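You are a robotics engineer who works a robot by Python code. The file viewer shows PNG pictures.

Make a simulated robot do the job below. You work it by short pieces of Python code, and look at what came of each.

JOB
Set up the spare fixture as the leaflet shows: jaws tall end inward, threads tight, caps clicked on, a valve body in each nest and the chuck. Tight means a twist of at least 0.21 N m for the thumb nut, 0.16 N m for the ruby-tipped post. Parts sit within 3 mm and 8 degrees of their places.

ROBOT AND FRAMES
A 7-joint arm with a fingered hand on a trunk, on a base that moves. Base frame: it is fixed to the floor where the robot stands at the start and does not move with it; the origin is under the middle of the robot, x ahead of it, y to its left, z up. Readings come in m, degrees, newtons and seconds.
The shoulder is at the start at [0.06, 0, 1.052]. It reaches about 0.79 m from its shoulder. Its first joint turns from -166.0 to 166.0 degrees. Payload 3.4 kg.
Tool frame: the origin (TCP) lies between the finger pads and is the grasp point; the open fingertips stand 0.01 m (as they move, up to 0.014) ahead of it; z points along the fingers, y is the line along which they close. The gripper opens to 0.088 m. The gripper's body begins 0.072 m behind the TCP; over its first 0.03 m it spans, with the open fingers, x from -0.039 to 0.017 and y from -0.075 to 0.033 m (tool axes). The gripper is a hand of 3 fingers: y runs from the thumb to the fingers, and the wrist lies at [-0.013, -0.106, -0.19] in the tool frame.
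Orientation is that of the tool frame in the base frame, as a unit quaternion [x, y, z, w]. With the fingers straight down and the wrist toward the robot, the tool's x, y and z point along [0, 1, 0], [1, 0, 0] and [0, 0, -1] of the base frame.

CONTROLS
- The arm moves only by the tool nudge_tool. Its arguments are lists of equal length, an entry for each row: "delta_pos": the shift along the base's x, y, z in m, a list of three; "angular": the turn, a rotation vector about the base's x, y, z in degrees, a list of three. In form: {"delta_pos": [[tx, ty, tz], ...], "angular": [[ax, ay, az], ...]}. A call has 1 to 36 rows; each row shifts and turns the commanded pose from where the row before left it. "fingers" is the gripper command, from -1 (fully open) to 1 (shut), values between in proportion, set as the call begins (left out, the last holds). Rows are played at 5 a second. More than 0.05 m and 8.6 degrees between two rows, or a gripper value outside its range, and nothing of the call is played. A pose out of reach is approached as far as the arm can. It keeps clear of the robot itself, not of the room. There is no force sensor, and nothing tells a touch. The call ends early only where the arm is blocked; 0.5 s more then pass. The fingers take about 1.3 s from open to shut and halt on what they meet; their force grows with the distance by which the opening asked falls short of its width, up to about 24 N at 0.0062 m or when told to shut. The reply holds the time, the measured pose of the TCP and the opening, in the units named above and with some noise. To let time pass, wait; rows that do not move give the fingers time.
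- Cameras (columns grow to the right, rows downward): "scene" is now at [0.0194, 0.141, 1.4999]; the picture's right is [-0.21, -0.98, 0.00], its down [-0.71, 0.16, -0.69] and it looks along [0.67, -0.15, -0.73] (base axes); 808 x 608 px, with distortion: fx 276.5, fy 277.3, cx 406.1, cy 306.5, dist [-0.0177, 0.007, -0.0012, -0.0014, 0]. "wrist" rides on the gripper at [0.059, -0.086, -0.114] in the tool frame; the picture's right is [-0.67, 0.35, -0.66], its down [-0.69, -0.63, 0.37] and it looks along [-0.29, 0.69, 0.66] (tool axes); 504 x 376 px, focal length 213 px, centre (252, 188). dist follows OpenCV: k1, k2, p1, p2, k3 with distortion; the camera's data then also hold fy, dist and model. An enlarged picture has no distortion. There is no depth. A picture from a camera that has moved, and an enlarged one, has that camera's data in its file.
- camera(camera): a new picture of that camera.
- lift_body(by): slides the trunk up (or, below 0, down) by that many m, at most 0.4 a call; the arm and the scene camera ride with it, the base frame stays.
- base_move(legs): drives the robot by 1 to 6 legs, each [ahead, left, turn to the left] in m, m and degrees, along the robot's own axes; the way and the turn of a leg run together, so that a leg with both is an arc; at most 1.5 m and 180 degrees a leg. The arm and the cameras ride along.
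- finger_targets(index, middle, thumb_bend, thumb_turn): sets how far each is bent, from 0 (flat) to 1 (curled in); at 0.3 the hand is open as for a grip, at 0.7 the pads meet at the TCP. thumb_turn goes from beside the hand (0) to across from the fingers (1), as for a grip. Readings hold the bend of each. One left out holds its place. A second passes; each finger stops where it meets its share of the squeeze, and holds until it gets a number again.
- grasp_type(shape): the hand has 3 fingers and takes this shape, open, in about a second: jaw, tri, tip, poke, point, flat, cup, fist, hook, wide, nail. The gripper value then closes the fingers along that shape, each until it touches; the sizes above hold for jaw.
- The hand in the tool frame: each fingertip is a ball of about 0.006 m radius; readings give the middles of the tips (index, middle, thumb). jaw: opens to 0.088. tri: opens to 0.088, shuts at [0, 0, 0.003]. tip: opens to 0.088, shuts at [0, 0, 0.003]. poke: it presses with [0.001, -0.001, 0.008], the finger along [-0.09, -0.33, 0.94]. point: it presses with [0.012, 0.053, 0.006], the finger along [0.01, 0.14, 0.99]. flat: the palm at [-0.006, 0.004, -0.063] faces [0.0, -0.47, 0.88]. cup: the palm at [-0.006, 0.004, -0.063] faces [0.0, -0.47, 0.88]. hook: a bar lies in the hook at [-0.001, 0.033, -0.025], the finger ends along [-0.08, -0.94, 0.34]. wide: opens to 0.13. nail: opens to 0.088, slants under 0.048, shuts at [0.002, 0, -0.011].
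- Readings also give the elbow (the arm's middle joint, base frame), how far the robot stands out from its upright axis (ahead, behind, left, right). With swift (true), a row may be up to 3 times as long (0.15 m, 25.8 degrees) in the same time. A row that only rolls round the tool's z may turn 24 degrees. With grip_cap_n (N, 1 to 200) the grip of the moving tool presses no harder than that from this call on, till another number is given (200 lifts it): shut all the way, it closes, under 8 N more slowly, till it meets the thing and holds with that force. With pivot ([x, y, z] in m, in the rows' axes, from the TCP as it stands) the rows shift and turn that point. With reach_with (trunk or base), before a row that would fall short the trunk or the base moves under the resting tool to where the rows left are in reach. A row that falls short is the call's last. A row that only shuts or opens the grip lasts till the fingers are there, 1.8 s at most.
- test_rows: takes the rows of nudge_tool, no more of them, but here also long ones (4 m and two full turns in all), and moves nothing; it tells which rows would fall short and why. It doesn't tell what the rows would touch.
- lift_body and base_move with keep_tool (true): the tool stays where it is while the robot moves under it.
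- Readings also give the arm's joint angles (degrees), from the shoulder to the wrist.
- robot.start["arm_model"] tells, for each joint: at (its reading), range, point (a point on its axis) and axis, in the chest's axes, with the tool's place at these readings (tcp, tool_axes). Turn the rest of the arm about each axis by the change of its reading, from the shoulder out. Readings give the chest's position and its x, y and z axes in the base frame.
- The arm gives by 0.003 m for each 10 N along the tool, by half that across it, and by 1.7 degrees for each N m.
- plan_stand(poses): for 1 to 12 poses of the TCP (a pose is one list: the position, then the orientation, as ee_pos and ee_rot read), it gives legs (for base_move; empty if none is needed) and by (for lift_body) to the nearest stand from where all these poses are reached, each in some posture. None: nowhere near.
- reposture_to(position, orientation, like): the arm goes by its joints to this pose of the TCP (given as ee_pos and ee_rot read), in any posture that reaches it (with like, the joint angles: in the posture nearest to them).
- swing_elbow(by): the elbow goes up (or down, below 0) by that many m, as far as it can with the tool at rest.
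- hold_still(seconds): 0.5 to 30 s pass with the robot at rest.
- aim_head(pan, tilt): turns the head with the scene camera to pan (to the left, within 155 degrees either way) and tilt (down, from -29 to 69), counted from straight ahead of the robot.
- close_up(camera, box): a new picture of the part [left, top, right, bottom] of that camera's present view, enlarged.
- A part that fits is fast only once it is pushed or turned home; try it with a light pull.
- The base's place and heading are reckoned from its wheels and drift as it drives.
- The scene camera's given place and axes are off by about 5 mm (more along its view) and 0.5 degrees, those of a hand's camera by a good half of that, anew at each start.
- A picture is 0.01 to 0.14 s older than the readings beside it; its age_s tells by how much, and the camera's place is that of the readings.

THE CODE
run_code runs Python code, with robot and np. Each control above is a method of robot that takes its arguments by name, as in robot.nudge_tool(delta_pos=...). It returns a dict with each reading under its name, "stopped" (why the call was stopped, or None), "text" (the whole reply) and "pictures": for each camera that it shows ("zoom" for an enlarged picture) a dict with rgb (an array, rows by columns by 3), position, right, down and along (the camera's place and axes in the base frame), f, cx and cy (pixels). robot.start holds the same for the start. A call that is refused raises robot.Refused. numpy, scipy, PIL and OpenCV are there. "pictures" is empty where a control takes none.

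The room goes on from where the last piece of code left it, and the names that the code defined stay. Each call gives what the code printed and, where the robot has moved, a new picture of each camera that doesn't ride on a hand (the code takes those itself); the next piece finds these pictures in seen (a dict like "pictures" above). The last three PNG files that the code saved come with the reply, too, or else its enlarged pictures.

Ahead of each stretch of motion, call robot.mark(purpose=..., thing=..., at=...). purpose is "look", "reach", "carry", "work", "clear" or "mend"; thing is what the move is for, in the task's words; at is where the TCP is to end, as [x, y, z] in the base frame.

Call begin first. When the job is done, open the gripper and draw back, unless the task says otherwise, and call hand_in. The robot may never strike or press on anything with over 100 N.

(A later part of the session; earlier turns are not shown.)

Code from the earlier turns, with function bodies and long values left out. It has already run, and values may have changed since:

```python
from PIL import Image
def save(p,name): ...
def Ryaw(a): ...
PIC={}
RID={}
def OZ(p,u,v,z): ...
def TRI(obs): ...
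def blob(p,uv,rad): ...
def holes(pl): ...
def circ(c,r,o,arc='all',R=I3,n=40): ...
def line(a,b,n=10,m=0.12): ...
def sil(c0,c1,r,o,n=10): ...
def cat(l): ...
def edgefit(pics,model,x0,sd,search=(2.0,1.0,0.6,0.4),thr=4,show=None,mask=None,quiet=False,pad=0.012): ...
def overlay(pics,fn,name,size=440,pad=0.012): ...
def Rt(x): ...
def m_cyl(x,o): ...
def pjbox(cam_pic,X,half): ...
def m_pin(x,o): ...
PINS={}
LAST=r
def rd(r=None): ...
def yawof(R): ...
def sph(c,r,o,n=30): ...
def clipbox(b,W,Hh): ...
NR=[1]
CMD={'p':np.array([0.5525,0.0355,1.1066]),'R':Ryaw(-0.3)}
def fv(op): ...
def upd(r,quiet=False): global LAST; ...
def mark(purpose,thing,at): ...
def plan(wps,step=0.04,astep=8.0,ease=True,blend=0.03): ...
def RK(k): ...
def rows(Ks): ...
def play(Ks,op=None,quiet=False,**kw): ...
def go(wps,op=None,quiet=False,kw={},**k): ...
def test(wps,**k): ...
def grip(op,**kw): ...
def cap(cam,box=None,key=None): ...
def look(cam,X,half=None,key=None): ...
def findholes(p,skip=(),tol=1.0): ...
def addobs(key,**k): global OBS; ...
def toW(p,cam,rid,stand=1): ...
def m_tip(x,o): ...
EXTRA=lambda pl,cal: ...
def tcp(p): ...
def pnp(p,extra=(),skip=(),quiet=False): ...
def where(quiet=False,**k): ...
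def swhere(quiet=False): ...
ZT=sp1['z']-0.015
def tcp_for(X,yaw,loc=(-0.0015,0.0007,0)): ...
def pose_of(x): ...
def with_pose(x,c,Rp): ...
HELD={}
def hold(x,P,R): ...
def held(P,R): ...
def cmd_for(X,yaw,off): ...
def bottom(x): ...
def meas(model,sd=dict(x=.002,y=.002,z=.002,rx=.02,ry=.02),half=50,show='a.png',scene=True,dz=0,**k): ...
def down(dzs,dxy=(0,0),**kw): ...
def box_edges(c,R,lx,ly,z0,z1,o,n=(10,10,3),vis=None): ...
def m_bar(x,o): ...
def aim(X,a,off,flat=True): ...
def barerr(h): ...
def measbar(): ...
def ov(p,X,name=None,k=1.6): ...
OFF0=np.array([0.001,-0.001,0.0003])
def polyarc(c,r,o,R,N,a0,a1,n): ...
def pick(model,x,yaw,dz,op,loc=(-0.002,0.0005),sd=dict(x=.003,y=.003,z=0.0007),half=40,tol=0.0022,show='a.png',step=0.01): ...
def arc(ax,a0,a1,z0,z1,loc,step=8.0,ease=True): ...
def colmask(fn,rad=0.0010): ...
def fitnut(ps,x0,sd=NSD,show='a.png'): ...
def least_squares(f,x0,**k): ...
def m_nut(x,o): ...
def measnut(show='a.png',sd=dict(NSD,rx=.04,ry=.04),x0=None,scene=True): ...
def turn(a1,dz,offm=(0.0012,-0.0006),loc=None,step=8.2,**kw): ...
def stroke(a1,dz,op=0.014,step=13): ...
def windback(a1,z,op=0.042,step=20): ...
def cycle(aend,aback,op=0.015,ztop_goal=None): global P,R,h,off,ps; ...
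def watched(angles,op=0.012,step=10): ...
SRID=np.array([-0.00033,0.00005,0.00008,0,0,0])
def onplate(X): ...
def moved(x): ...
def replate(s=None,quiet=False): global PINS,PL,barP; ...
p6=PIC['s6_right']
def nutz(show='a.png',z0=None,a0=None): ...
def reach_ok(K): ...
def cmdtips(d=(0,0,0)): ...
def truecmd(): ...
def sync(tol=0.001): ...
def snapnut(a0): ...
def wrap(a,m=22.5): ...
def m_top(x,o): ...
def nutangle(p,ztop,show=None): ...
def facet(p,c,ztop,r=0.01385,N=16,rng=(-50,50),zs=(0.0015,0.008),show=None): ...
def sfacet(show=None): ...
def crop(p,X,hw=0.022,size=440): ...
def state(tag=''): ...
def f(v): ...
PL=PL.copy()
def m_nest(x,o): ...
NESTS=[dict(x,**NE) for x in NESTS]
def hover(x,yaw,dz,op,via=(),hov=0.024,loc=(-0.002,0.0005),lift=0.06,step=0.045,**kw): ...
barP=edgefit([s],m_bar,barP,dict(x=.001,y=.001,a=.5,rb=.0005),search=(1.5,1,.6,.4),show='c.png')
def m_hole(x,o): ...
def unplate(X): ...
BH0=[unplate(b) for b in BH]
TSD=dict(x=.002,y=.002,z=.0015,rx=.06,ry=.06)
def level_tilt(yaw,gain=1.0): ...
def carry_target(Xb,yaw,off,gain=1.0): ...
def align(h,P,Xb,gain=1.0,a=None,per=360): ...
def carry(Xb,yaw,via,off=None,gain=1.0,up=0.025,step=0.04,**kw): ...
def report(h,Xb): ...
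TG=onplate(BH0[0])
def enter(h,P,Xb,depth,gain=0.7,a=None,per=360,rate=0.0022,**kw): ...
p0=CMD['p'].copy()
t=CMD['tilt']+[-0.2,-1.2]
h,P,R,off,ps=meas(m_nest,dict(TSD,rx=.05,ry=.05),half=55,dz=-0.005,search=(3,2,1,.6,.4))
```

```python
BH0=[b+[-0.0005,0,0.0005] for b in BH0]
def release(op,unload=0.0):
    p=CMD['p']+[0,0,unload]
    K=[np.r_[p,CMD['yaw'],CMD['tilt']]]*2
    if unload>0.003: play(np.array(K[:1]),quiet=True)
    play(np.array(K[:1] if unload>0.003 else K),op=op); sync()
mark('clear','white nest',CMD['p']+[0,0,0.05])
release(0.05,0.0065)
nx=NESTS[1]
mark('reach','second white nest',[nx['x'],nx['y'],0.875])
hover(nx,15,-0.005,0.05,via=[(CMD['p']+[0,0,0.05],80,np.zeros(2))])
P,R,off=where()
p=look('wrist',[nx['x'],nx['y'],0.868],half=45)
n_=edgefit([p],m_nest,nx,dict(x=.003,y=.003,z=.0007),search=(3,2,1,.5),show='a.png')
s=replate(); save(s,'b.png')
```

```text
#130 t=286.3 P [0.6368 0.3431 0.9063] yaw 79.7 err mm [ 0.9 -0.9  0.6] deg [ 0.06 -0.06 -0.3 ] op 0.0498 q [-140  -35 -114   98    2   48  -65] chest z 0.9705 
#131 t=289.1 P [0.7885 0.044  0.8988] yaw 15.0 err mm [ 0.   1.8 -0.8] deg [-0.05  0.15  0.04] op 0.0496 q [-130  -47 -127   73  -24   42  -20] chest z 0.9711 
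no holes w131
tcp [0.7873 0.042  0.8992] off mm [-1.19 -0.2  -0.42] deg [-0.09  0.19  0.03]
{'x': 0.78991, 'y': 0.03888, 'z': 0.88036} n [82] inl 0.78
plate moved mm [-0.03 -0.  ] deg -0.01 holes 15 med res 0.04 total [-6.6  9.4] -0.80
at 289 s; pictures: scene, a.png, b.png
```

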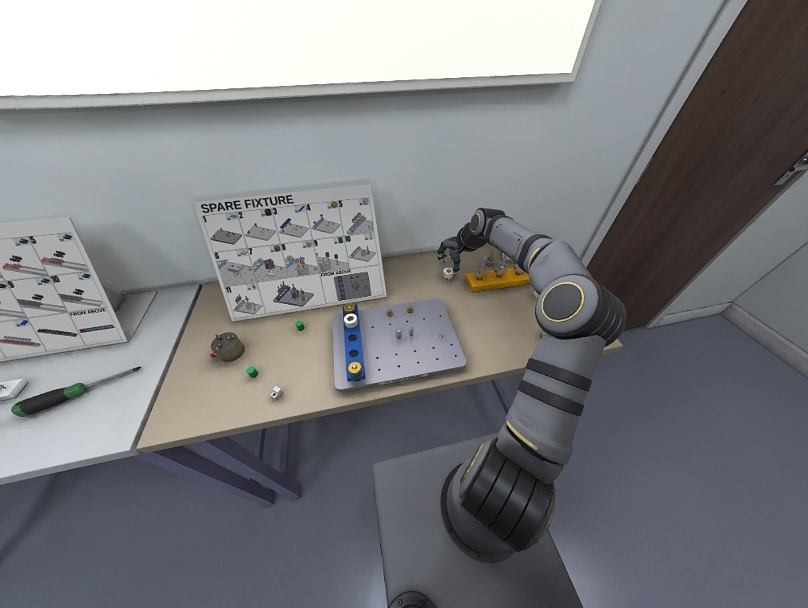

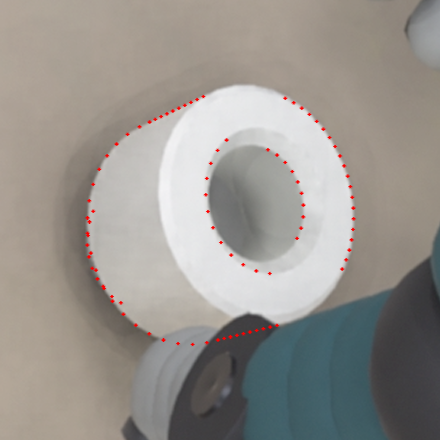

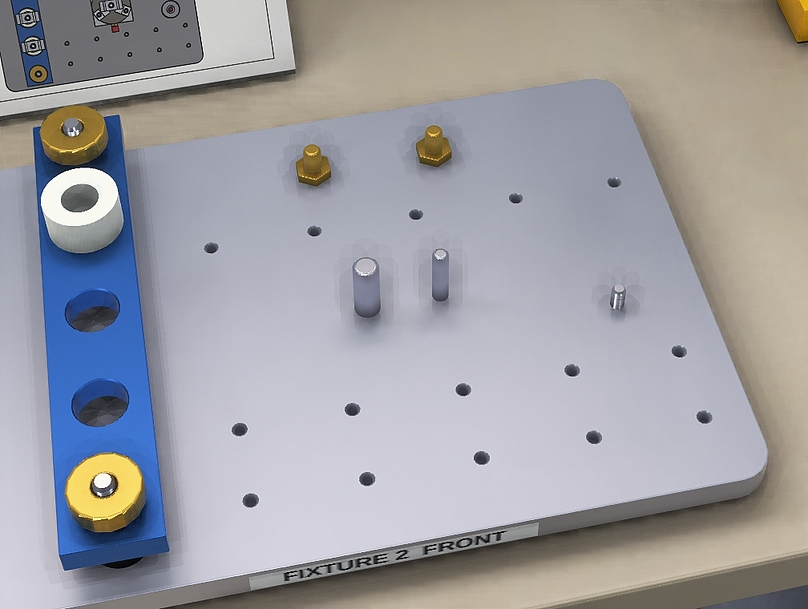

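```python
h=pick(m_nest,n_,15,-0.005,0.0205,half=45,loc=(-0.002,0.0008))
if h is not None:
    h,P,R,off,ps=meas(m_nest,TSD,half=45,search=(3,2,1,.6,.4),show='b.png'); print(np.degrees([h['rx'],h['ry']]))
    TG=onplate(BH0[1]); mark('carry','second white nest',TG+[0,0,0.0135])
    carry(TG+[0,0,0.004],85,[(CMD['p']+[-0.003,0.003,0.07],18)],gain=0.7,off=np.array([0.0003,0,-0.0005]))
    h,P,R,off,ps=meas(m_nest,dict(TSD,rx=.03,ry=.03),half=55,dz=-0.005,search=(3,2,1,.6,.4)); e=report(h,TG)
```

```text
#132 t=290.4 P [0.7894 0.0406 0.8744] yaw 15.0 err mm [-0.4 -0.2 -0. ] deg [-0.05  0.15  0.04] op 0.0496 q [-130  -50 -128   75  -26   38  -21] chest z 0.9711 
no holes w132
tcp [0.7891 0.0407 0.8734] off mm [-0.74 -0.14 -1.  ] deg [-0.11  0.25  0.16]
{'x': 0.79115, 'y': 0.03992, 'z': 0.88009} n [88] inl 0.92
loc [-1.2707  1.7783 -6.6607]
#133 t=291.6 P [0.7895 0.0406 0.8744] yaw 15.0 err mm [-0.3 -0.2 -0. ] deg [-0.2   0.11  0.04] op 0.0254 q [-130  -50 -128   74  -26   38  -21] chest z 0.9711 
[[0.0047, 0.0167, 0.0029], [-0.0089, 0.0197, 0.0027], [0.0001, -0.0171, 0.0012]]
{'x': 0.79088, 'y': 0.03798, 'z': 0.88008} n [65] inl 0.66
in hand mm [-3.02  0.9  -6.59]
no holes w133
tcp [0.7892 0.0406 0.8735] off mm [-0.61 -0.17 -0.95] deg [-0.13  0.23  0.14]
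{'x': 0.78934, 'y': 0.038, 'z': 0.88199, 'rx': 0.01858, 'ry': 0.01482} n [65, 79] inl 0.58
in hand mm [-2.59 -0.59 -8.49]
[1.0647 0.8491]
#134 t=294.7 P [0.5914 0.347  0.9206] yaw 85.1 err mm [-0.2  1.5 -0.4] deg [0.32 0.18 0.13] op 0.0235 q [-126  -44  -92  107  -16   49  -53] chest z 0.971 
w134 holes 4 med 0.05 corr [-0.09  0.12 -0.87] [-0.01  0.17 -0.01]
tcp [0.5923 0.3457 0.9211] off mm [0.7  0.25 0.12] deg [0.26 0.22 0.14]
{'x': 0.5956, 'y': 0.34634, 'z': 0.92751, 'rx': -0.02134, 'ry': 0.00362} n [62, 85] inl 0.81
in hand mm [-3.28  0.92 -6.36]
ERR mm [-1.38 -1.07 -2.5 ] tilt deg [-1.2  0.2] a 70.0
at 295 s; pictures: scene, b.png, a.png
```

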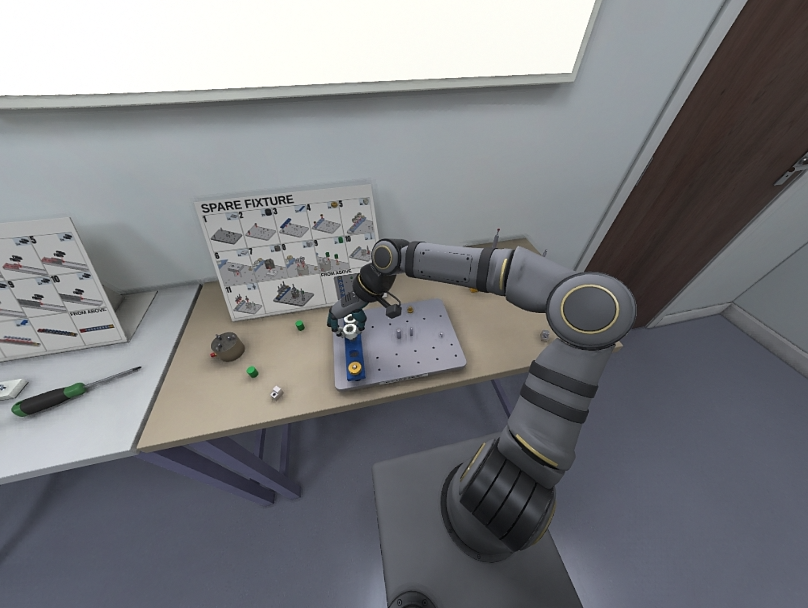

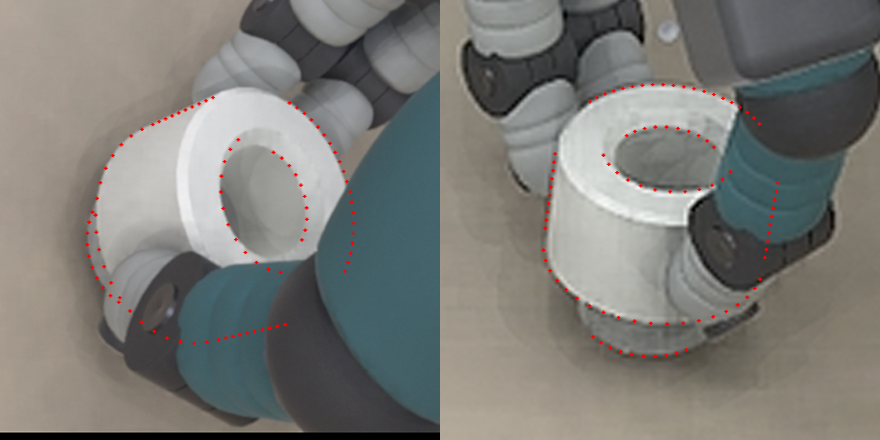

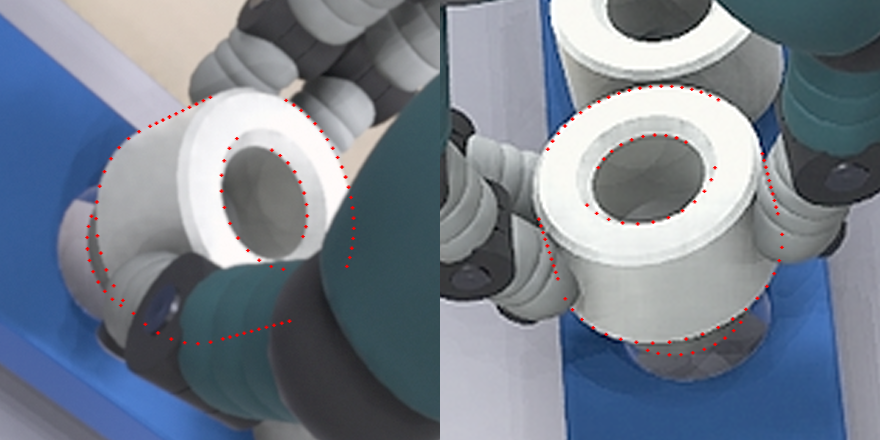

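```python
def servo(h,P,Xb,mfun,ht=0.0009,tol=0.00045,n=3,gain=0.7,a=None,per=360,atol=0.5):
    for i in range(n):
        e=np.array(Xb)-bottom(h)
        if np.hypot(*e[:2])<tol and -e[2]<ht+0.0012 and (a is None or abs(wrap(a-h['a'],per))<atol): break
        p,y,t=align(h,P,np.array(Xb)+[0,0,ht],gain if np.hypot(h.get('rx',0),h.get('ry',0))>0.015 else 0,a,per)
        play(np.array([np.r_[p,y,t]]),quiet=True)
        h,P,R,off,ps=mfun(); report(h,Xb)
    return h,P
mn=lambda show='a.png': meas(m_nest,dict(TSD,rx=.04,ry=.04),half=55,dz=-0.005,search=(2,1,.6,.4),show=show)
def insert_nest():
    global h,P,R,off,ps
    h,P=servo(h,P,TG,mn)
    e=TG-bottom(h); down([0.001,0.0025,0.0048],e[:2]*0.6)
    h,P,R,off,ps=mn(); e=report(h,TG)
    if e[2]>0.0022:
        rem=h['z']-(0.8948+0.020); down(np.linspace(0,rem+0.004,5)[1:],((TG[0]-h['x'])*0.6,(TG[1]-h['y'])*0.6))
        h,P,R,off,ps=mn('b.png'); report(h,TG); print('top above bar',(h['z']-barP['z'])*1e3); return True
insert_nest()
```

```text
align d mm [-1.44 -1.42 -1.61] tilt [ 0.86 -0.15] dyaw 0.00
w135 holes 4 med 0.04 corr [0.57 0.18 0.51] [-0.01  0.08  0.04]
tcp [0.5903 0.3441 0.9186] off mm [ 0.1  -0.02 -0.75] deg [-0.03  0.17  0.08]
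{'x': 0.59381, 'y': 0.34455, 'z': 0.92486, 'rx': -0.01126, 'ry': 0.00115} n [63, 88] inl 0.73
in hand mm [-3.54  0.91 -6.17]
ERR mm [0.34 0.42 0.16] tilt deg [-0.6  0.1] a 70.0
align d mm [0.34 0.42 1.06] tilt [ 0. -0.] dyaw 0.00
w136 holes 4 med 0.04 corr [0.32 0.02 0.12] [-0.    0.04  0.01]
tcp [0.591  0.3442 0.9202] off mm [ 0.51 -0.33 -0.27] deg [-0.03  0.3   0.12]
{'x': 0.59444, 'y': 0.34412, 'z': 0.92666, 'rx': 0.00052, 'ry': -0.00632} n [58, 85] inl 0.78
in hand mm [-3.46  0.36 -6.44]
ERR mm [-0.51  0.5  -1.64] tilt deg [ 0.  -0.4] a 70.0
align d mm [-0.51  0.5  -0.74] tilt [-0.  0.] dyaw 0.00
w137 holes 4 med 0.06 corr [ 0.43 -0.03  0.17] [-0.01  0.07 -0.01]
tcp [0.591  0.3445 0.9198] off mm [ 0.99 -0.44  0.12] deg [-0.03  0.31  0.09]
{'x': 0.59438, 'y': 0.34484, 'z': 0.9261, 'rx': 0.00214, 'ry': 0.01106} n [58, 86] inl 0.81
in hand mm [-3.4   0.69 -6.22]
ERR mm [ 0.06 -0.27 -1.08] tilt deg [0.1 0.6] a 70.0
#138 t=297.8 P [0.59   0.3446 0.9156] yaw 85.0 err mm [-0.1 -0.2  0.7] deg [-0.05  0.16  0.02] op 0.024 q [-126  -44  -92  108  -16   48  -54] chest z 0.971 
w138 holes 4 med 0.03 corr [-0.22 -0.41  0.18] [-0.03  0.1  -0.05]
tcp [0.5904 0.3444 0.9146] off mm [ 0.35 -0.42 -0.31] deg [-0.06  0.22  0.11]
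{'x': 0.59375, 'y': 0.34451, 'z': 0.92099, 'rx': 0.00021, 'ry': 0.00985} n [57, 83] inl 0.74
in hand mm [-3.41  0.49 -6.35]
ERR mm [0.66 0.12 4.03] tilt deg [0.  0.6] a 70.0
#139 t=299.2 P [0.5902 0.345  0.9088] yaw 85.0 err mm [-0.1  0.1  4.1] deg [ 0.09 -0.05  0.01] op 0.024 q [-126  -45  -93  109  -16   47  -54] chest z 0.9715 
w139 holes 3 med 0.03 corr [-0.29 -0.2  -0.24] [-0.01  0.07  0.01]
tcp [0.5907 0.3448 0.907 ] off mm [ 0.44 -0.06  2.32] deg [0.01 0.09 0.06]
{'x': 0.59426, 'y': 0.34475, 'z': 0.91478, 'rx': -0.00457, 'ry': 0.00299} n [56, 79] inl 0.74
in hand mm [-3.65  0.35 -7.69]
ERR mm [-0.05  0.03 10.24] tilt deg [-0.3  0.2] a 69.9
top above bar 19.962349436743022
at 299 s; pictures: scene, a.png, b.png
```

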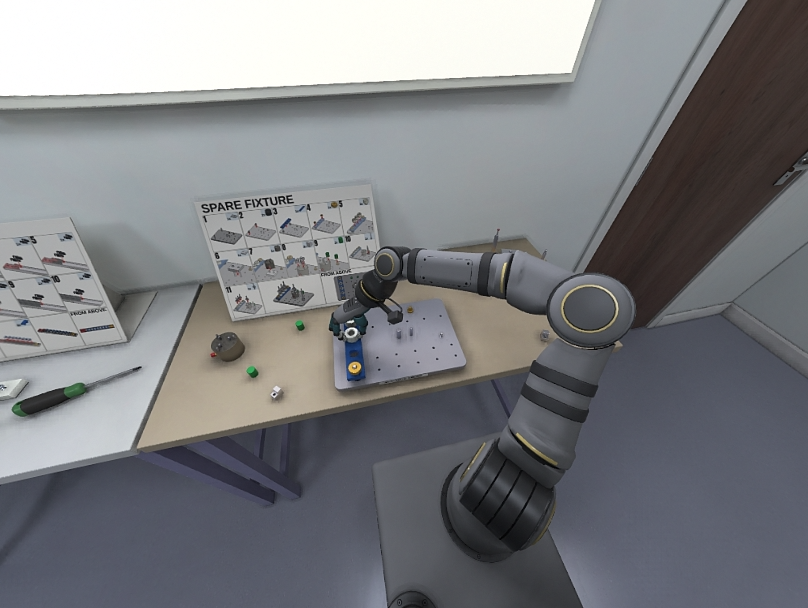

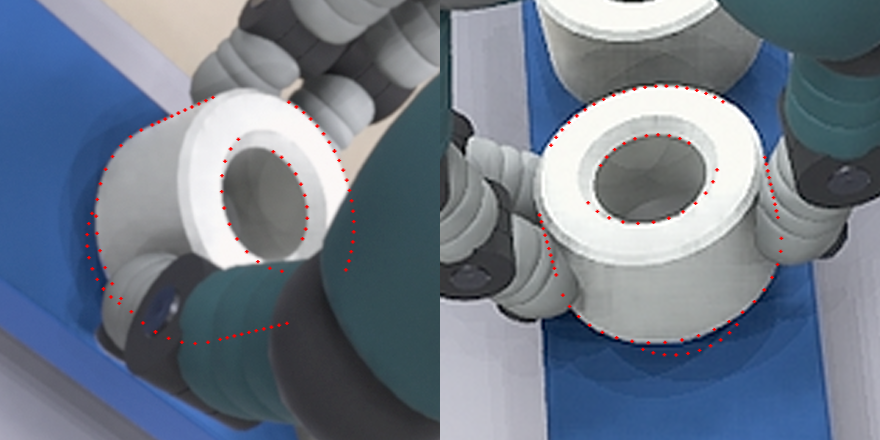

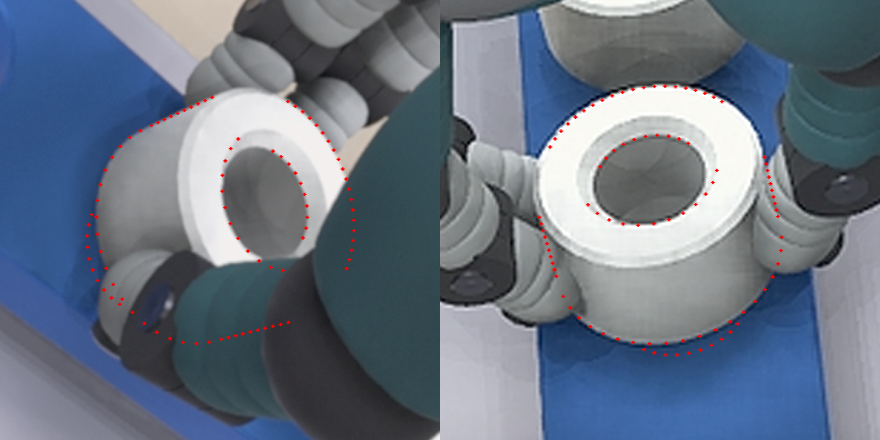

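```python
mark('clear','second white nest',CMD['p']+[0,0,0.05])
release(0.05,0.0025)
nx=NESTS[2]
mark('reach','third white nest',[nx['x'],nx['y'],0.875])
hover(nx,-12,-0.005,0.05,via=[(CMD['p']+[0,0,0.05],85,np.zeros(2))],loc=(-0.002,0.0008))
P,R,off=where()
p=look('wrist',[nx['x'],nx['y'],0.868],half=45)
n_=edgefit([p],m_nest,nx,dict(x=.003,y=.003,z=.0007),search=(3,2,1,.5),show='a.png')
s=replate(); save(PIC['w%d'%NR[0]],'b.png')
```

```text
#140 t=300.3 P [0.5901 0.3444 0.9084] yaw 85.0 err mm [-0.2 -0.5  1.2] deg [0.08 0.06 0.02] op 0.0412 q [-126  -45  -93  109  -16   47  -54] chest z 0.9714 
#141 t=303.9 P [ 0.6514 -0.1853  0.899 ] yaw -11.8 err mm [0.1 1.1 0.4] deg [ 0.25 -0.06  0.17] op 0.0491 q [ -96  -44 -123   82  -25   39  -20] chest z 0.9714 
no holes w141
tcp [ 0.6525 -0.1862  0.8997] off mm [1.18 0.15 1.11] deg [0.29 0.07 0.21]
{'x': 0.65197, 'y': -0.18919, 'z': 0.88186} n [80] inl 0.80
plate moved mm [0.04 0.02] deg 0.00 holes 15 med res 0.03 total [-6.6  9.4] -0.80
at 304 s; pictures: scene, a.png, b.png
```

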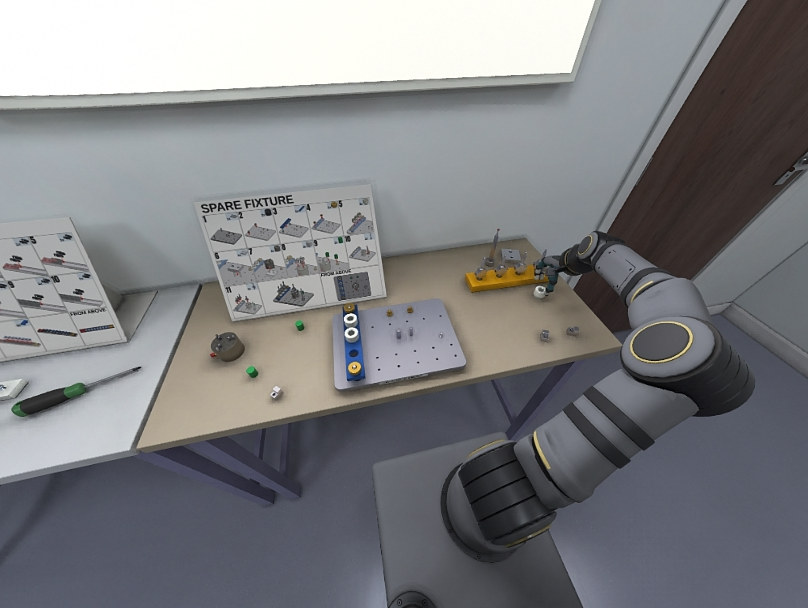

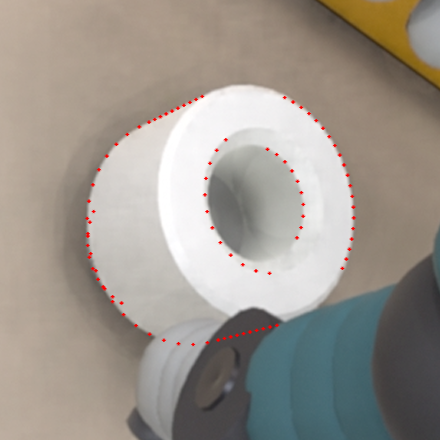

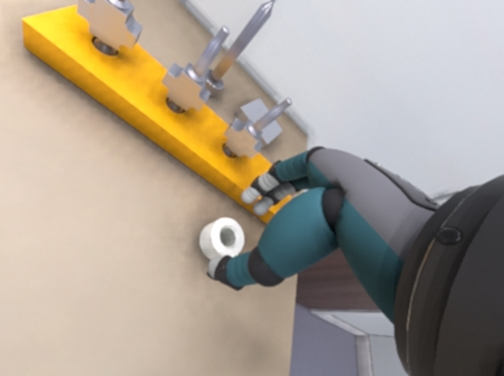

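```python
look('wrist',[0.738,-0.135,0.905],half=75,key='wV141'); look('wrist',[0.84,-0.19,0.86],half=34,key='wB141')
p=look('scene',[0.78,-0.13,0.89],key='sV141'); RID[p['rid']]=SRID.copy()
h=pick(m_nest,n_,-12,-0.005,0.0205,half=45,loc=(-0.002,0.0008))
look('wrist',[0.738,-0.135,0.905],half=80,key='wV143')
Image.fromarray(np.hstack([PIC['wV141']['rgb'],PIC['wV143']['rgb'],PIC['wB141']['rgb']])).save('b.png')
if h is not None:
    HELD['c']=np.array([-0.003,0.0006,HELD['c'][2]]); HELD['R']=Ryaw(-12).T
    TG=onplate(BH0[2]); mark('carry','third white nest',TG+[0,0,0.0135])
    carry(TG+[0,0,0.004],85,[(CMD['p']+[-0.006,0.003,0.065],-10)],gain=0,off=np.array([0.0005,0,-0.0003]))
    h,P,R,off,ps=meas(m_nest,dict(TSD,rx=.04,ry=.04),half=55,dz=-0.005,search=(3,2,1,.6,.4)); e=report(h,TG)
```

```text
#142 t=305.2 P [ 0.6502 -0.1856  0.8764] yaw -11.8 err mm [-0.2  1.6  0.9] deg [ 0.25 -0.06  0.17] op 0.0491 q [ -96  -45 -124   84  -26   35  -20] chest z 0.9714 
no holes w142
tcp [ 0.6506 -0.1878  0.8762] off mm [ 0.15 -0.62  0.71] deg [ 0.28 -0.04  0.13]
{'x': 0.65208, 'y': -0.18949, 'z': 0.88084} n [89] inl 0.93
loc [-1.2808  1.8113 -4.664 ]
#143 t=306.8 P [ 0.6502 -0.1856  0.8765] yaw -11.8 err mm [-0.3  1.6  1. ] deg [ 0.25 -0.06  0.17] op 0.0213 q [ -96  -45 -124   84  -26   35  -20] chest z 0.9714 
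[[0.0055, 0.0159, 0.0019], [-0.0103, 0.0178, 0.0034], [0.0, -0.0183, 0.0021]]
{'x': 0.65046, 'y': -0.1901, 'z': 0.88081} n [68] inl 0.65
in hand mm [-2.2   0.34 -4.62]
#144 t=310.9 P [0.5487 0.3466 0.9248] yaw 84.9 err mm [2.1 1.2 0.1] deg [ 0.34  0.04 -0.1 ] op 0.0218 q [-115  -36  -84  116   -6   47  -56] chest z 0.9716 
synced by [1.3 0.7 1.2]
w144 holes 4 med 0.03 corr [-0.19  0.39 -0.5 ] [ 0.01 -0.   -0.07]
tcp [0.548  0.3457 0.9254] off mm [ 0.15 -0.42 -0.52] deg [0.15 0.03 0.01]
{'x': 0.55079, 'y': 0.34447, 'z': 0.92921, 'rx': 0.01842, 'ry': 0.04507} n [55, 85] inl 0.76
in hand mm [-2.9  -0.97 -3.84]
ERR mm [ 0.67  0.72 -4.23] tilt deg [1.1 2.6] a 97.0
at 311 s; pictures: scene, b.png, a.png
```

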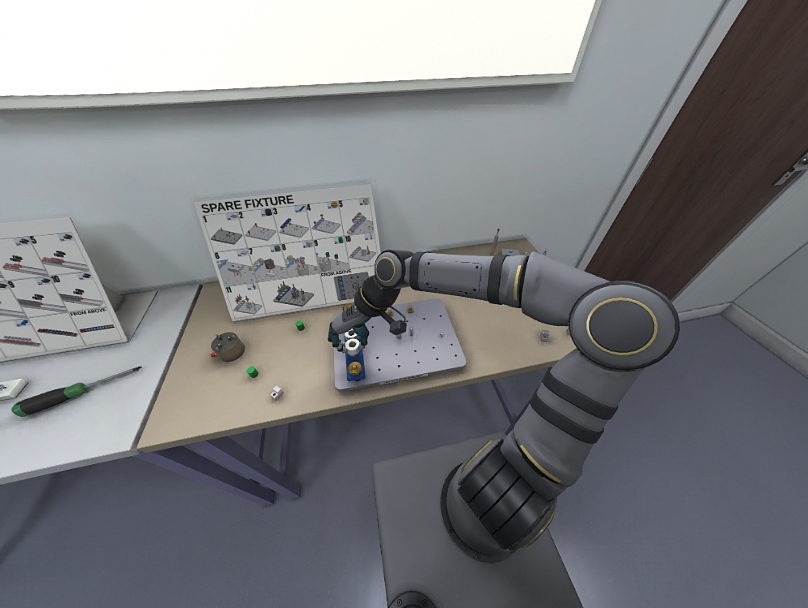

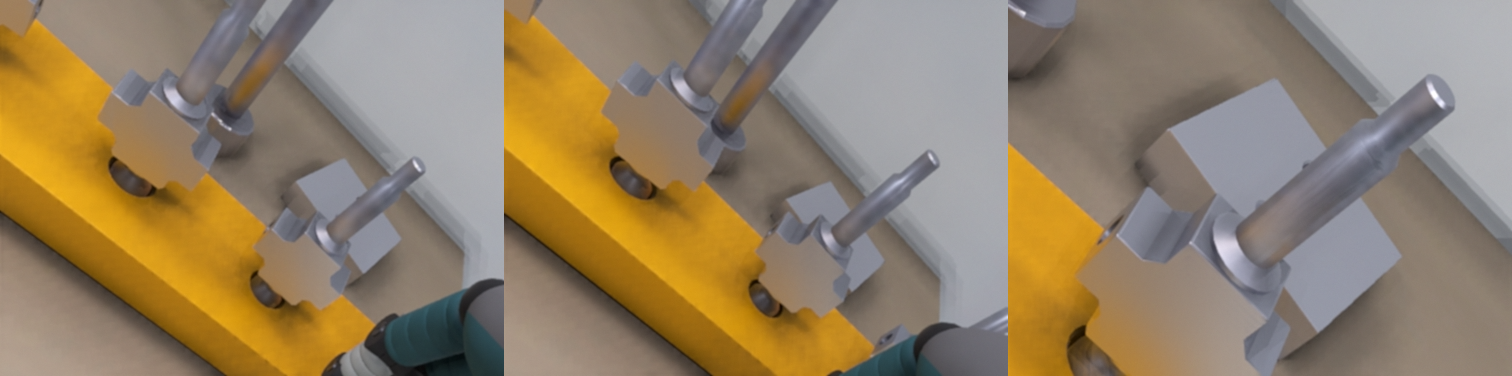

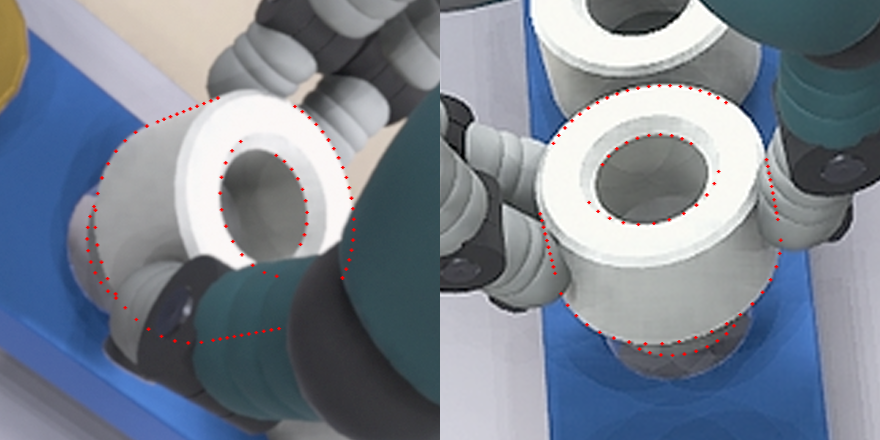

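```python
_servo=servo
def servo(h,P,Xb,mfun,**k):
    k.setdefault('tol',0.0006); k.setdefault('ht',0.0012); return _servo(h,P,Xb,mfun,**k)
insert_nest()
```

```text
align d mm [-0.15  1.05 -3.1 ] tilt [-0.74 -1.81] dyaw 0.00
w145 holes 4 med 0.03 corr [ 0.57 -0.48 -0.55] [-0.03 -0.02  0.03]
tcp [0.548  0.3465 0.9227] off mm [ 0.28 -0.7  -0.08] deg [0.16 0.06 0.05]
{'x': 0.55075, 'y': 0.3453, 'z': 0.92659, 'rx': 0.00997, 'ry': 0.01933} n [60, 82] inl 0.69
in hand mm [-3.   -0.95 -3.76]
ERR mm [-0.06  0.14 -1.57] tilt deg [0.6 1.1] a 97.0
#146 t=312.5 P [0.5464 0.3476 0.9174] yaw 85.0 err mm [-1.2  0.4 -0.6] deg [0.15 0.11 0.02] op 0.0211 q [-115  -35  -84  118   -7   44  -57] chest z 0.9716 
w146 holes 3 med 0.01 corr [ 0.19 -0.22 -0.41] [-0.01  0.02  0.  ]
tcp [0.5472 0.347  0.9169] off mm [-0.42 -0.25 -1.1 ] deg [0.18 0.05 0.01]
{'x': 0.54973, 'y': 0.3458, 'z': 0.92088, 'rx': 0.01007, 'ry': 0.01303} n [60, 86] inl 0.62
in hand mm [-2.72 -1.   -3.89]
ERR mm [ 0.78 -0.36  4.13] tilt deg [0.6 0.7] a 97.0
#147 t=313.9 P [0.5463 0.3478 0.9099] yaw 84.8 err mm [-1.5  0.6  2. ] deg [ 0.29 -0.1  -0.2 ] op 0.0231 q [-116  -36  -85  119   -7   42  -57] chest z 0.9717 
w147 holes 3 med 0.03 corr [-0.23  1.02  0.49] [ 0.04  0.   -0.03]
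tcp [0.5473 0.3468 0.9094] off mm [-0.56 -0.43  1.52] deg [0.26 0.03 0.02]
{'x': 0.5499, 'y': 0.34573, 'z': 0.91475, 'rx': 0.00595, 'ry': 0.00467} n [61, 89] inl 0.71
in hand mm [-2.84 -0.85 -5.21]
ERR mm [ 0.35 -0.17 10.27] tilt deg [0.3 0.3] a 97.0
top above bar 19.928081606660154
at 314 s; pictures: scene, a.png, b.png
```

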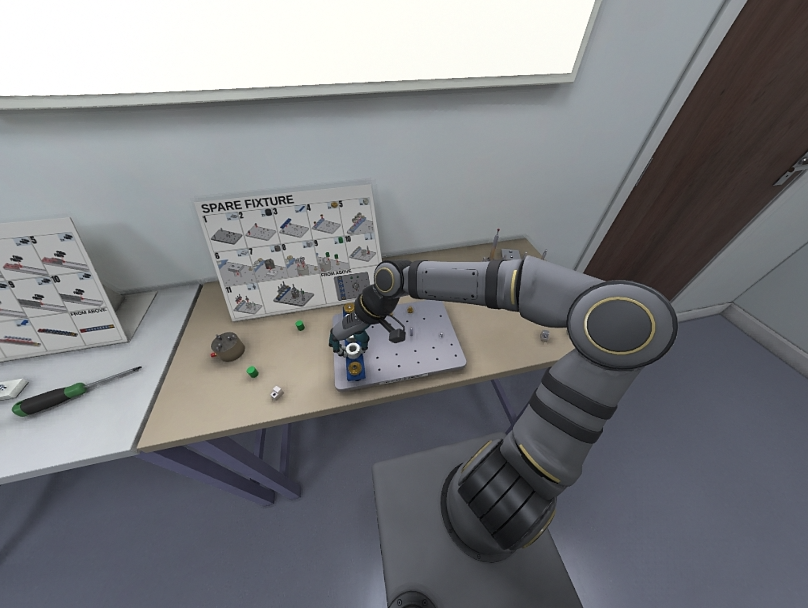

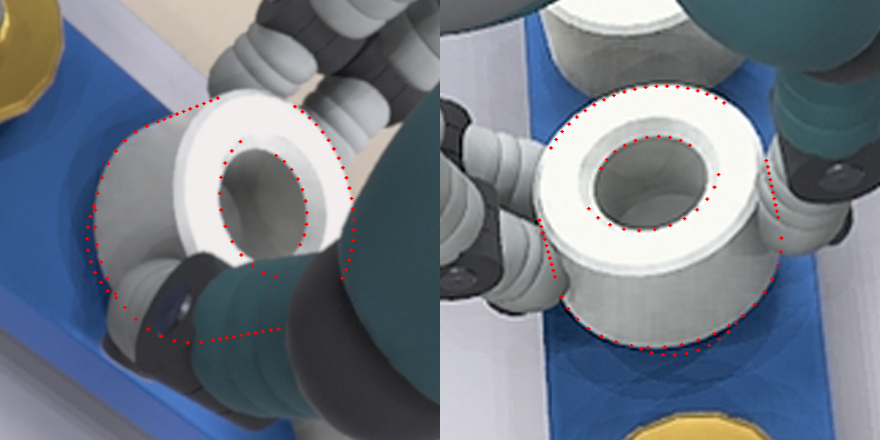

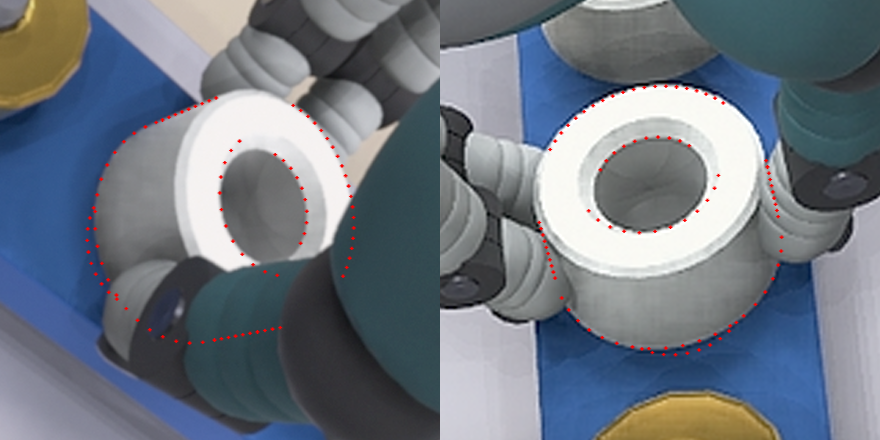

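```python
NEST_TOP0=[unplate(onplate(b)+[0,0,0.0195]) for b in BH0]
pR=PIC['sR']
def m_block(x,o):
    c,R=pose_of(x); l=box_edges(c,R,x['L'],x['W'],-x['h'],0,o,(14,14,4))
    l.append(circ(c+R[:,0]*x['d1'],x['r1'],o,'all',R,24)); l.append(circ(c-R[:,0]*x['d2'],x['r2'],o,'all',R,20))
    return cat(l)
zb=ZT+0.016
cs=[OZ(pR,*uv,zb) for uv in[(464,58),(569,64),(581,126),(472,121)]]; print(cs)
a=OZ(pR,519,74,zb);b=OZ(pR,526,107,zb); c=np.mean(cs,0); print(a,b,c)
blk=dict(x=c[0],y=c[1],z=zb,a=np.degrees(np.arctan2(*(a-b)[1::-1])),L=0.06,W=0.06,h=0.016,d1=0.0155,d2=0.0155,r1=0.0065,r2=0.0045)
blk=edgefit([pR,p6,PIC['wB141']],m_block,blk,dict(x=.003,y=.003,z=.001,a=3,L=.005,W=.005,h=.003,d1=.002,d2=.002,r1=.001,r2=.001),search=(4,2,1,.6),show='a.png')
print('post tip',TRI([(PIC['s3_back'],482,81),(PIC['s0_back'],615,112)]),'post base',OZ(pR,399,127,ZT+0.02))
print('table right/back corner',OZ(p6,632,17,ZT),OZ(PIC['s11_right'],800,492,ZT))
S=cap('scene'); print('wall-floor',OZ(S,722,302,0),OZ(S,650,330,0), 'door', OZ(PIC['s1'],720,312,0))
```

```text
[array([ 0.8743, -0.1782,  0.8661]), array([ 0.8552, -0.2336,  0.8661]), array([ 0.8016, -0.2118,  0.8661]), array([ 0.8193, -0.1561,  0.8661])]
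[ 0.853  -0.2014  0.8661] [ 0.824  -0.1907  0.8661] [ 0.8376 -0.1949  0.8661]
{'x': 0.8406, 'y': -0.19714, 'z': 0.86424, 'a': -21.12952, 'L': 0.05779, 'W': 0.05787, 'h': 0.01382, 'd1': 0.01446, 'd2': 0.01658, 'r1': 0.00584, 'r2': 0.00372} n [150, 151, 107] inl 0.93
post tip (array([ 0.8239, -0.1151,  0.9781]), [0.0002, 0.0002]) post base [ 0.819  -0.1119  0.8701]
table right/back corner [ 0.9361 -0.3104  0.8501] [ 0.4591 -0.2911  0.8501]
wall-floor [ 0.9995 -2.1813  0.    ] [ 0.9072 -1.4792  0.    ] door [ 0.9679 -2.2087  0.    ]
at 314 s; pictures: a.png
```

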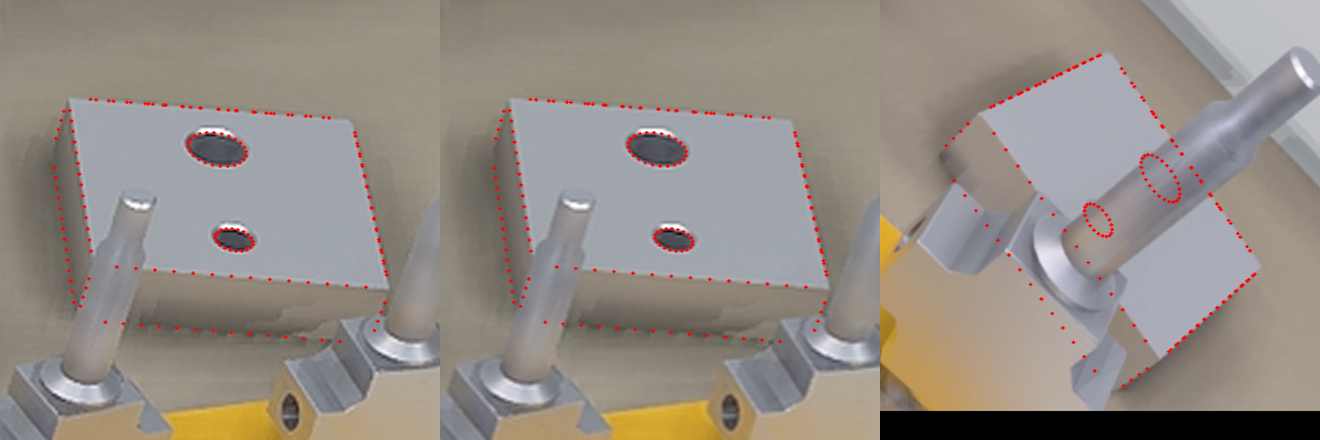

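```python
mark('clear','third white nest',CMD['p']+[0,0,0.06])
release(0.05,0.002)
go([(CMD['p']+[0,0,0.065],85,np.zeros(2))],op=0.074,step=0.03)
s=replate(); 
mark('reach','riser block',[blk['x'],blk['y'],0.861])
before=LAST
r=robot.base_move(legs=[[0.05,-0.04,0]]); LAST=r; NR[0]+=1; print(r['text'])
CMD['p']=truecmd(); print(CMD['p'],rd()[0],yawof(rd()[1]))
s=look('scene',[0.59,0.22,0.867]); save(s,'a.png'); RID[s['rid']]=SRID.copy()
hs=findholes(s); print({i:np.round((OZ(s,*uv,PL[2])-holes(PL)[i])[:2]*1e3,2) for i,uv in hs.items()})
```

```text
#148 t=315.0 P [0.546  0.3477 0.9101] yaw 85.0 err mm [-1.8  0.5  0.2] deg [0.16 0.   0.02] op 0.0418 q [-116  -36  -85  119   -7   43  -57] chest z 0.9716 
#149 t=316.4 P [0.5465 0.3476 0.9744] yaw 85.0 err mm [-1.4  0.4 -0.5] deg [0.23 0.03 0.01] op 0.0739 q [-112  -34  -78  111   -4   54  -54] chest z 0.9716 
plate moved mm [-0.01 -0.01] deg 0.00 holes 14 med res 0.03 total [-6.6  9.4] -0.80
time_s: 317.5
ee_pos: [0.6654, 0.0934, 0.9745]
ee_rot: [0.212, 0.977, 0.003, 0.0]
opening: 0.0739
shape: jaw
bend: [0.37, 0.37, 0.36, 0.98]
fingertips: [[0.0053, 0.0433, 0.0034], [-0.0088, 0.0431, 0.0041], [-0.0003, -0.044, 0.0027]]
joint angles: [-111.7, -34.2, -77.6, 110.7, -4.0, 54.1, -54.0]
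elbow: [0.3424, -0.1182, 1.194]
trunk travel left (down, up): [-0.445, 0.145]
robot x, y, heading: [0.2443, 0.0437, -20.0]
stands out: [0.433, 0.271, 0.274, 0.269]
chest position: [0.2458, 0.0416, 0.972]
chest axes: [[0.9415, -0.3369, 0.0009], [0.3369, 0.9415, -0.0009], [-0.0005, 0.0011, 1.0]]
head pan, tilt: [-12.3, 46.7]
[0.5969 0.3095 0.9747] [0.5961 0.3102 0.9745] 85.01406701595829
{0: array([-0.47,  0.23]), 1: array([-0.47,  0.22]), 2: array([-0.48,  0.23]), 3: array([-0.48,  0.22]), 4: array([-0.49,  0.23]), 5: array([-0.46,  0.21]), 6: array([-0.47,  0.23]), 7: array([-0.48,  0.22]), 8: array([-0.48,  0.23]), 9: array([-0.46,  0.24]), 10: array([-0.37,  0.2 ]), 11: array([-0.4 ,  0.23]), 12: array([-0.42,  0.25]), 13: array([-0.43,  0.23]), 14: array([-0.45,  0.22])}
at 318 s; pictures: scene, a.png
```

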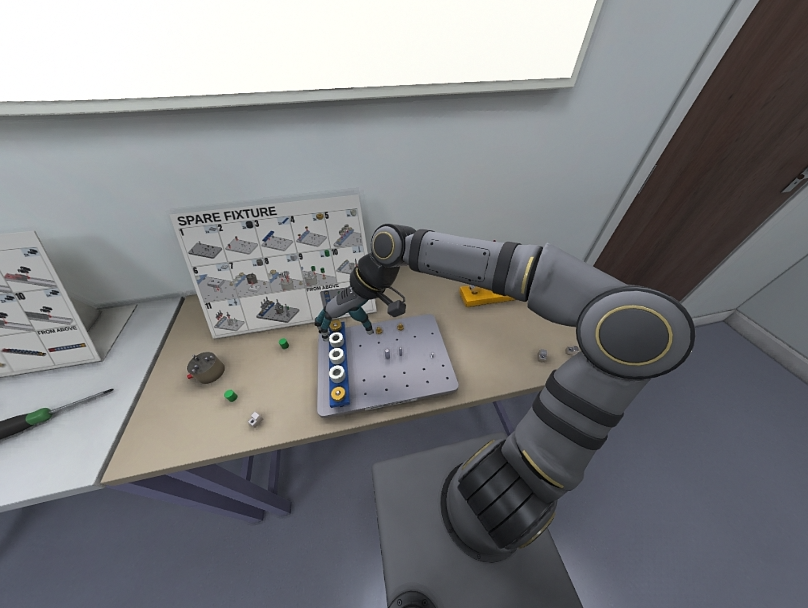

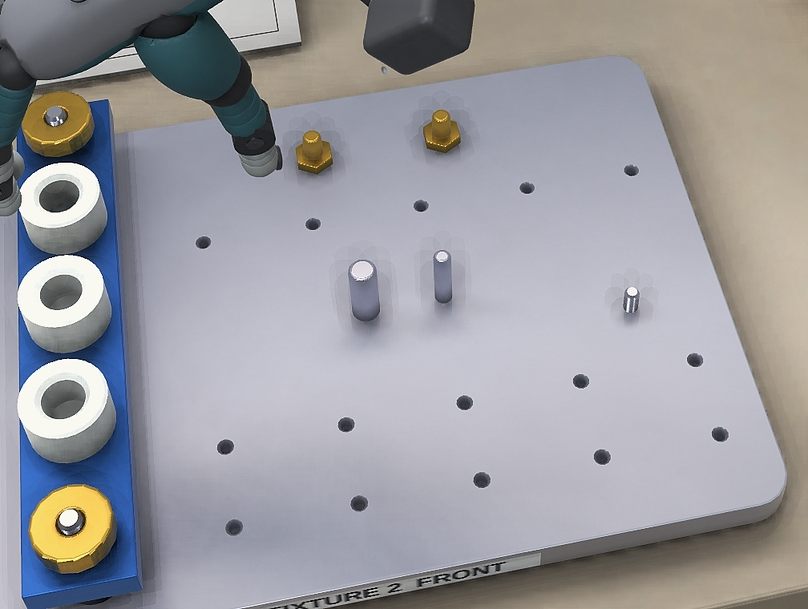

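```python
SRID=SRID+np.array([0.00047,-0.00022,0,0,0,0]); RID[s['rid']]=SRID.copy(); PIC['sP150']=s; replate(s); pnp(s)
for n in('pinB','pinS'):
    print(n,np.round(pose_of(PINS[n])[0],5)); edgefit([s],m_pin,PINS[n],dict(x=.001,y=.001,z=.001,r=.0005),search=(1,.6,.4))
yb=blk['a']; ydir=np.array([np.cos(np.radians(yb)),np.sin(np.radians(yb)),0])
tg=tcp_for([blk['x'],blk['y'],0.861],yb,(-0.001,0,0)); B=np.r_[tg[:2],0]-OFF0*[1,1,0]
K=plan([([0.68,-0.04,1.005],0),(B-0.07*ydir+[0,0,0.988],yb),(B-0.022*ydir+[0,0,0.955],yb),(B+[0,0,0.915],yb),(B+[0,0,0.895],yb)],step=0.04,astep=8.3,blend=0.02)
K=np.vstack([K[:-6],plan([(k[:3],k[3]) for k in K[-6:]],blend=0)[:0].reshape(0,6),np.array([K[-7+i//2]*(0.5 if i%2==0 else 0)+K[-6+i//2]*(0.5 if i%2==0 else 1) for i in range(12)])])
print(np.round(K[:,:4],3))
if reach_ok(np.vstack([K,np.r_[B+[0,0,0.861],yb,0,0]])):
    play(K); sync(); P,R,off=where()
    p=look('wrist',[blk['x'],blk['y'],0.858],half=70)
    b2=edgefit([p],m_block,blk,dict(x=.003,y=.003,z=.001,a=2),search=(3,2,1,.5),show='a.png'); save(PIC['w%d'%NR[0]],'b.png'); save(look('scene',P+[0,0,0.05]),'c.png')
```

```text
plate moved mm [0.02 0.01] deg -0.00 holes 15 med res 0.03 total [-6.6  9.4] -0.80
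s150 holes 15 med 0.02 corr [0.43 0.01 0.2 ] [-0.02  0.03 -0.01]
pinB [0.5911 0.2347 0.8955]
{'x': 0.59104, 'y': 0.23475, 'z': 0.89441, 'r': 0.00541} n [64] inl 0.70
pinS [0.5905 0.2037 0.8954]
{'x': 0.59037, 'y': 0.20377, 'z': 0.89506, 'r': 0.00338} n [64] inl 0.73
[[  0.601   0.293   0.976  81.025]
 [  0.609   0.26    0.979  73.074]
 [  0.616   0.228   0.982  65.123]
 [  0.624   0.195   0.985  57.172]
 [  0.632   0.162   0.987  49.222]
 [  0.64    0.13    0.99   41.271]
 [  0.647   0.097   0.993  33.32 ]
 [  0.655   0.064   0.996  25.369]
 [  0.663   0.032   0.999  17.419]
 [  0.671  -0.001   1.002   9.468]
 [  0.68   -0.034   1.004   1.532]
 [  0.7    -0.067   1.001  -4.38 ]
 [  0.722  -0.098   0.997  -9.387]
 [  0.733  -0.113   0.995 -11.891]
 [  0.744  -0.129   0.993 -14.394]
 [  0.756  -0.144   0.991 -16.867]
 [  0.767  -0.159   0.989 -19.339]
 [  0.781  -0.169   0.981 -20.234]
 [  0.795  -0.178   0.973 -21.13 ]
 [  0.809  -0.183   0.96  -21.13 ]
 [  0.822  -0.188   0.948 -21.13 ]
 [  0.83   -0.192   0.931 -21.13 ]
 [  0.839  -0.195   0.914 -21.13 ]
 [  0.839  -0.195   0.905 -21.13 ]
 [  0.84   -0.195   0.895 -21.13 ]]
#151 t=323.1 P [ 0.8376 -0.1959  0.8945] yaw -21.1 err mm [-2.3 -0.7 -0.5] deg [-0.   -0.32  0.02] op 0.0739 q [-127  -62 -126   48  -49   49    6] chest z 0.9734 
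no holes w151
tcp [ 0.8383 -0.1965  0.893 ] off mm [-1.69 -1.31 -1.96] deg [-0.   -0.42  0.1 ]
{'x': 0.84024, 'y': -0.19716, 'z': 0.86293, 'a': -21.0463} n [117] inl 0.81
at 323 s; pictures: scene, a.png, b.png, c.png
```

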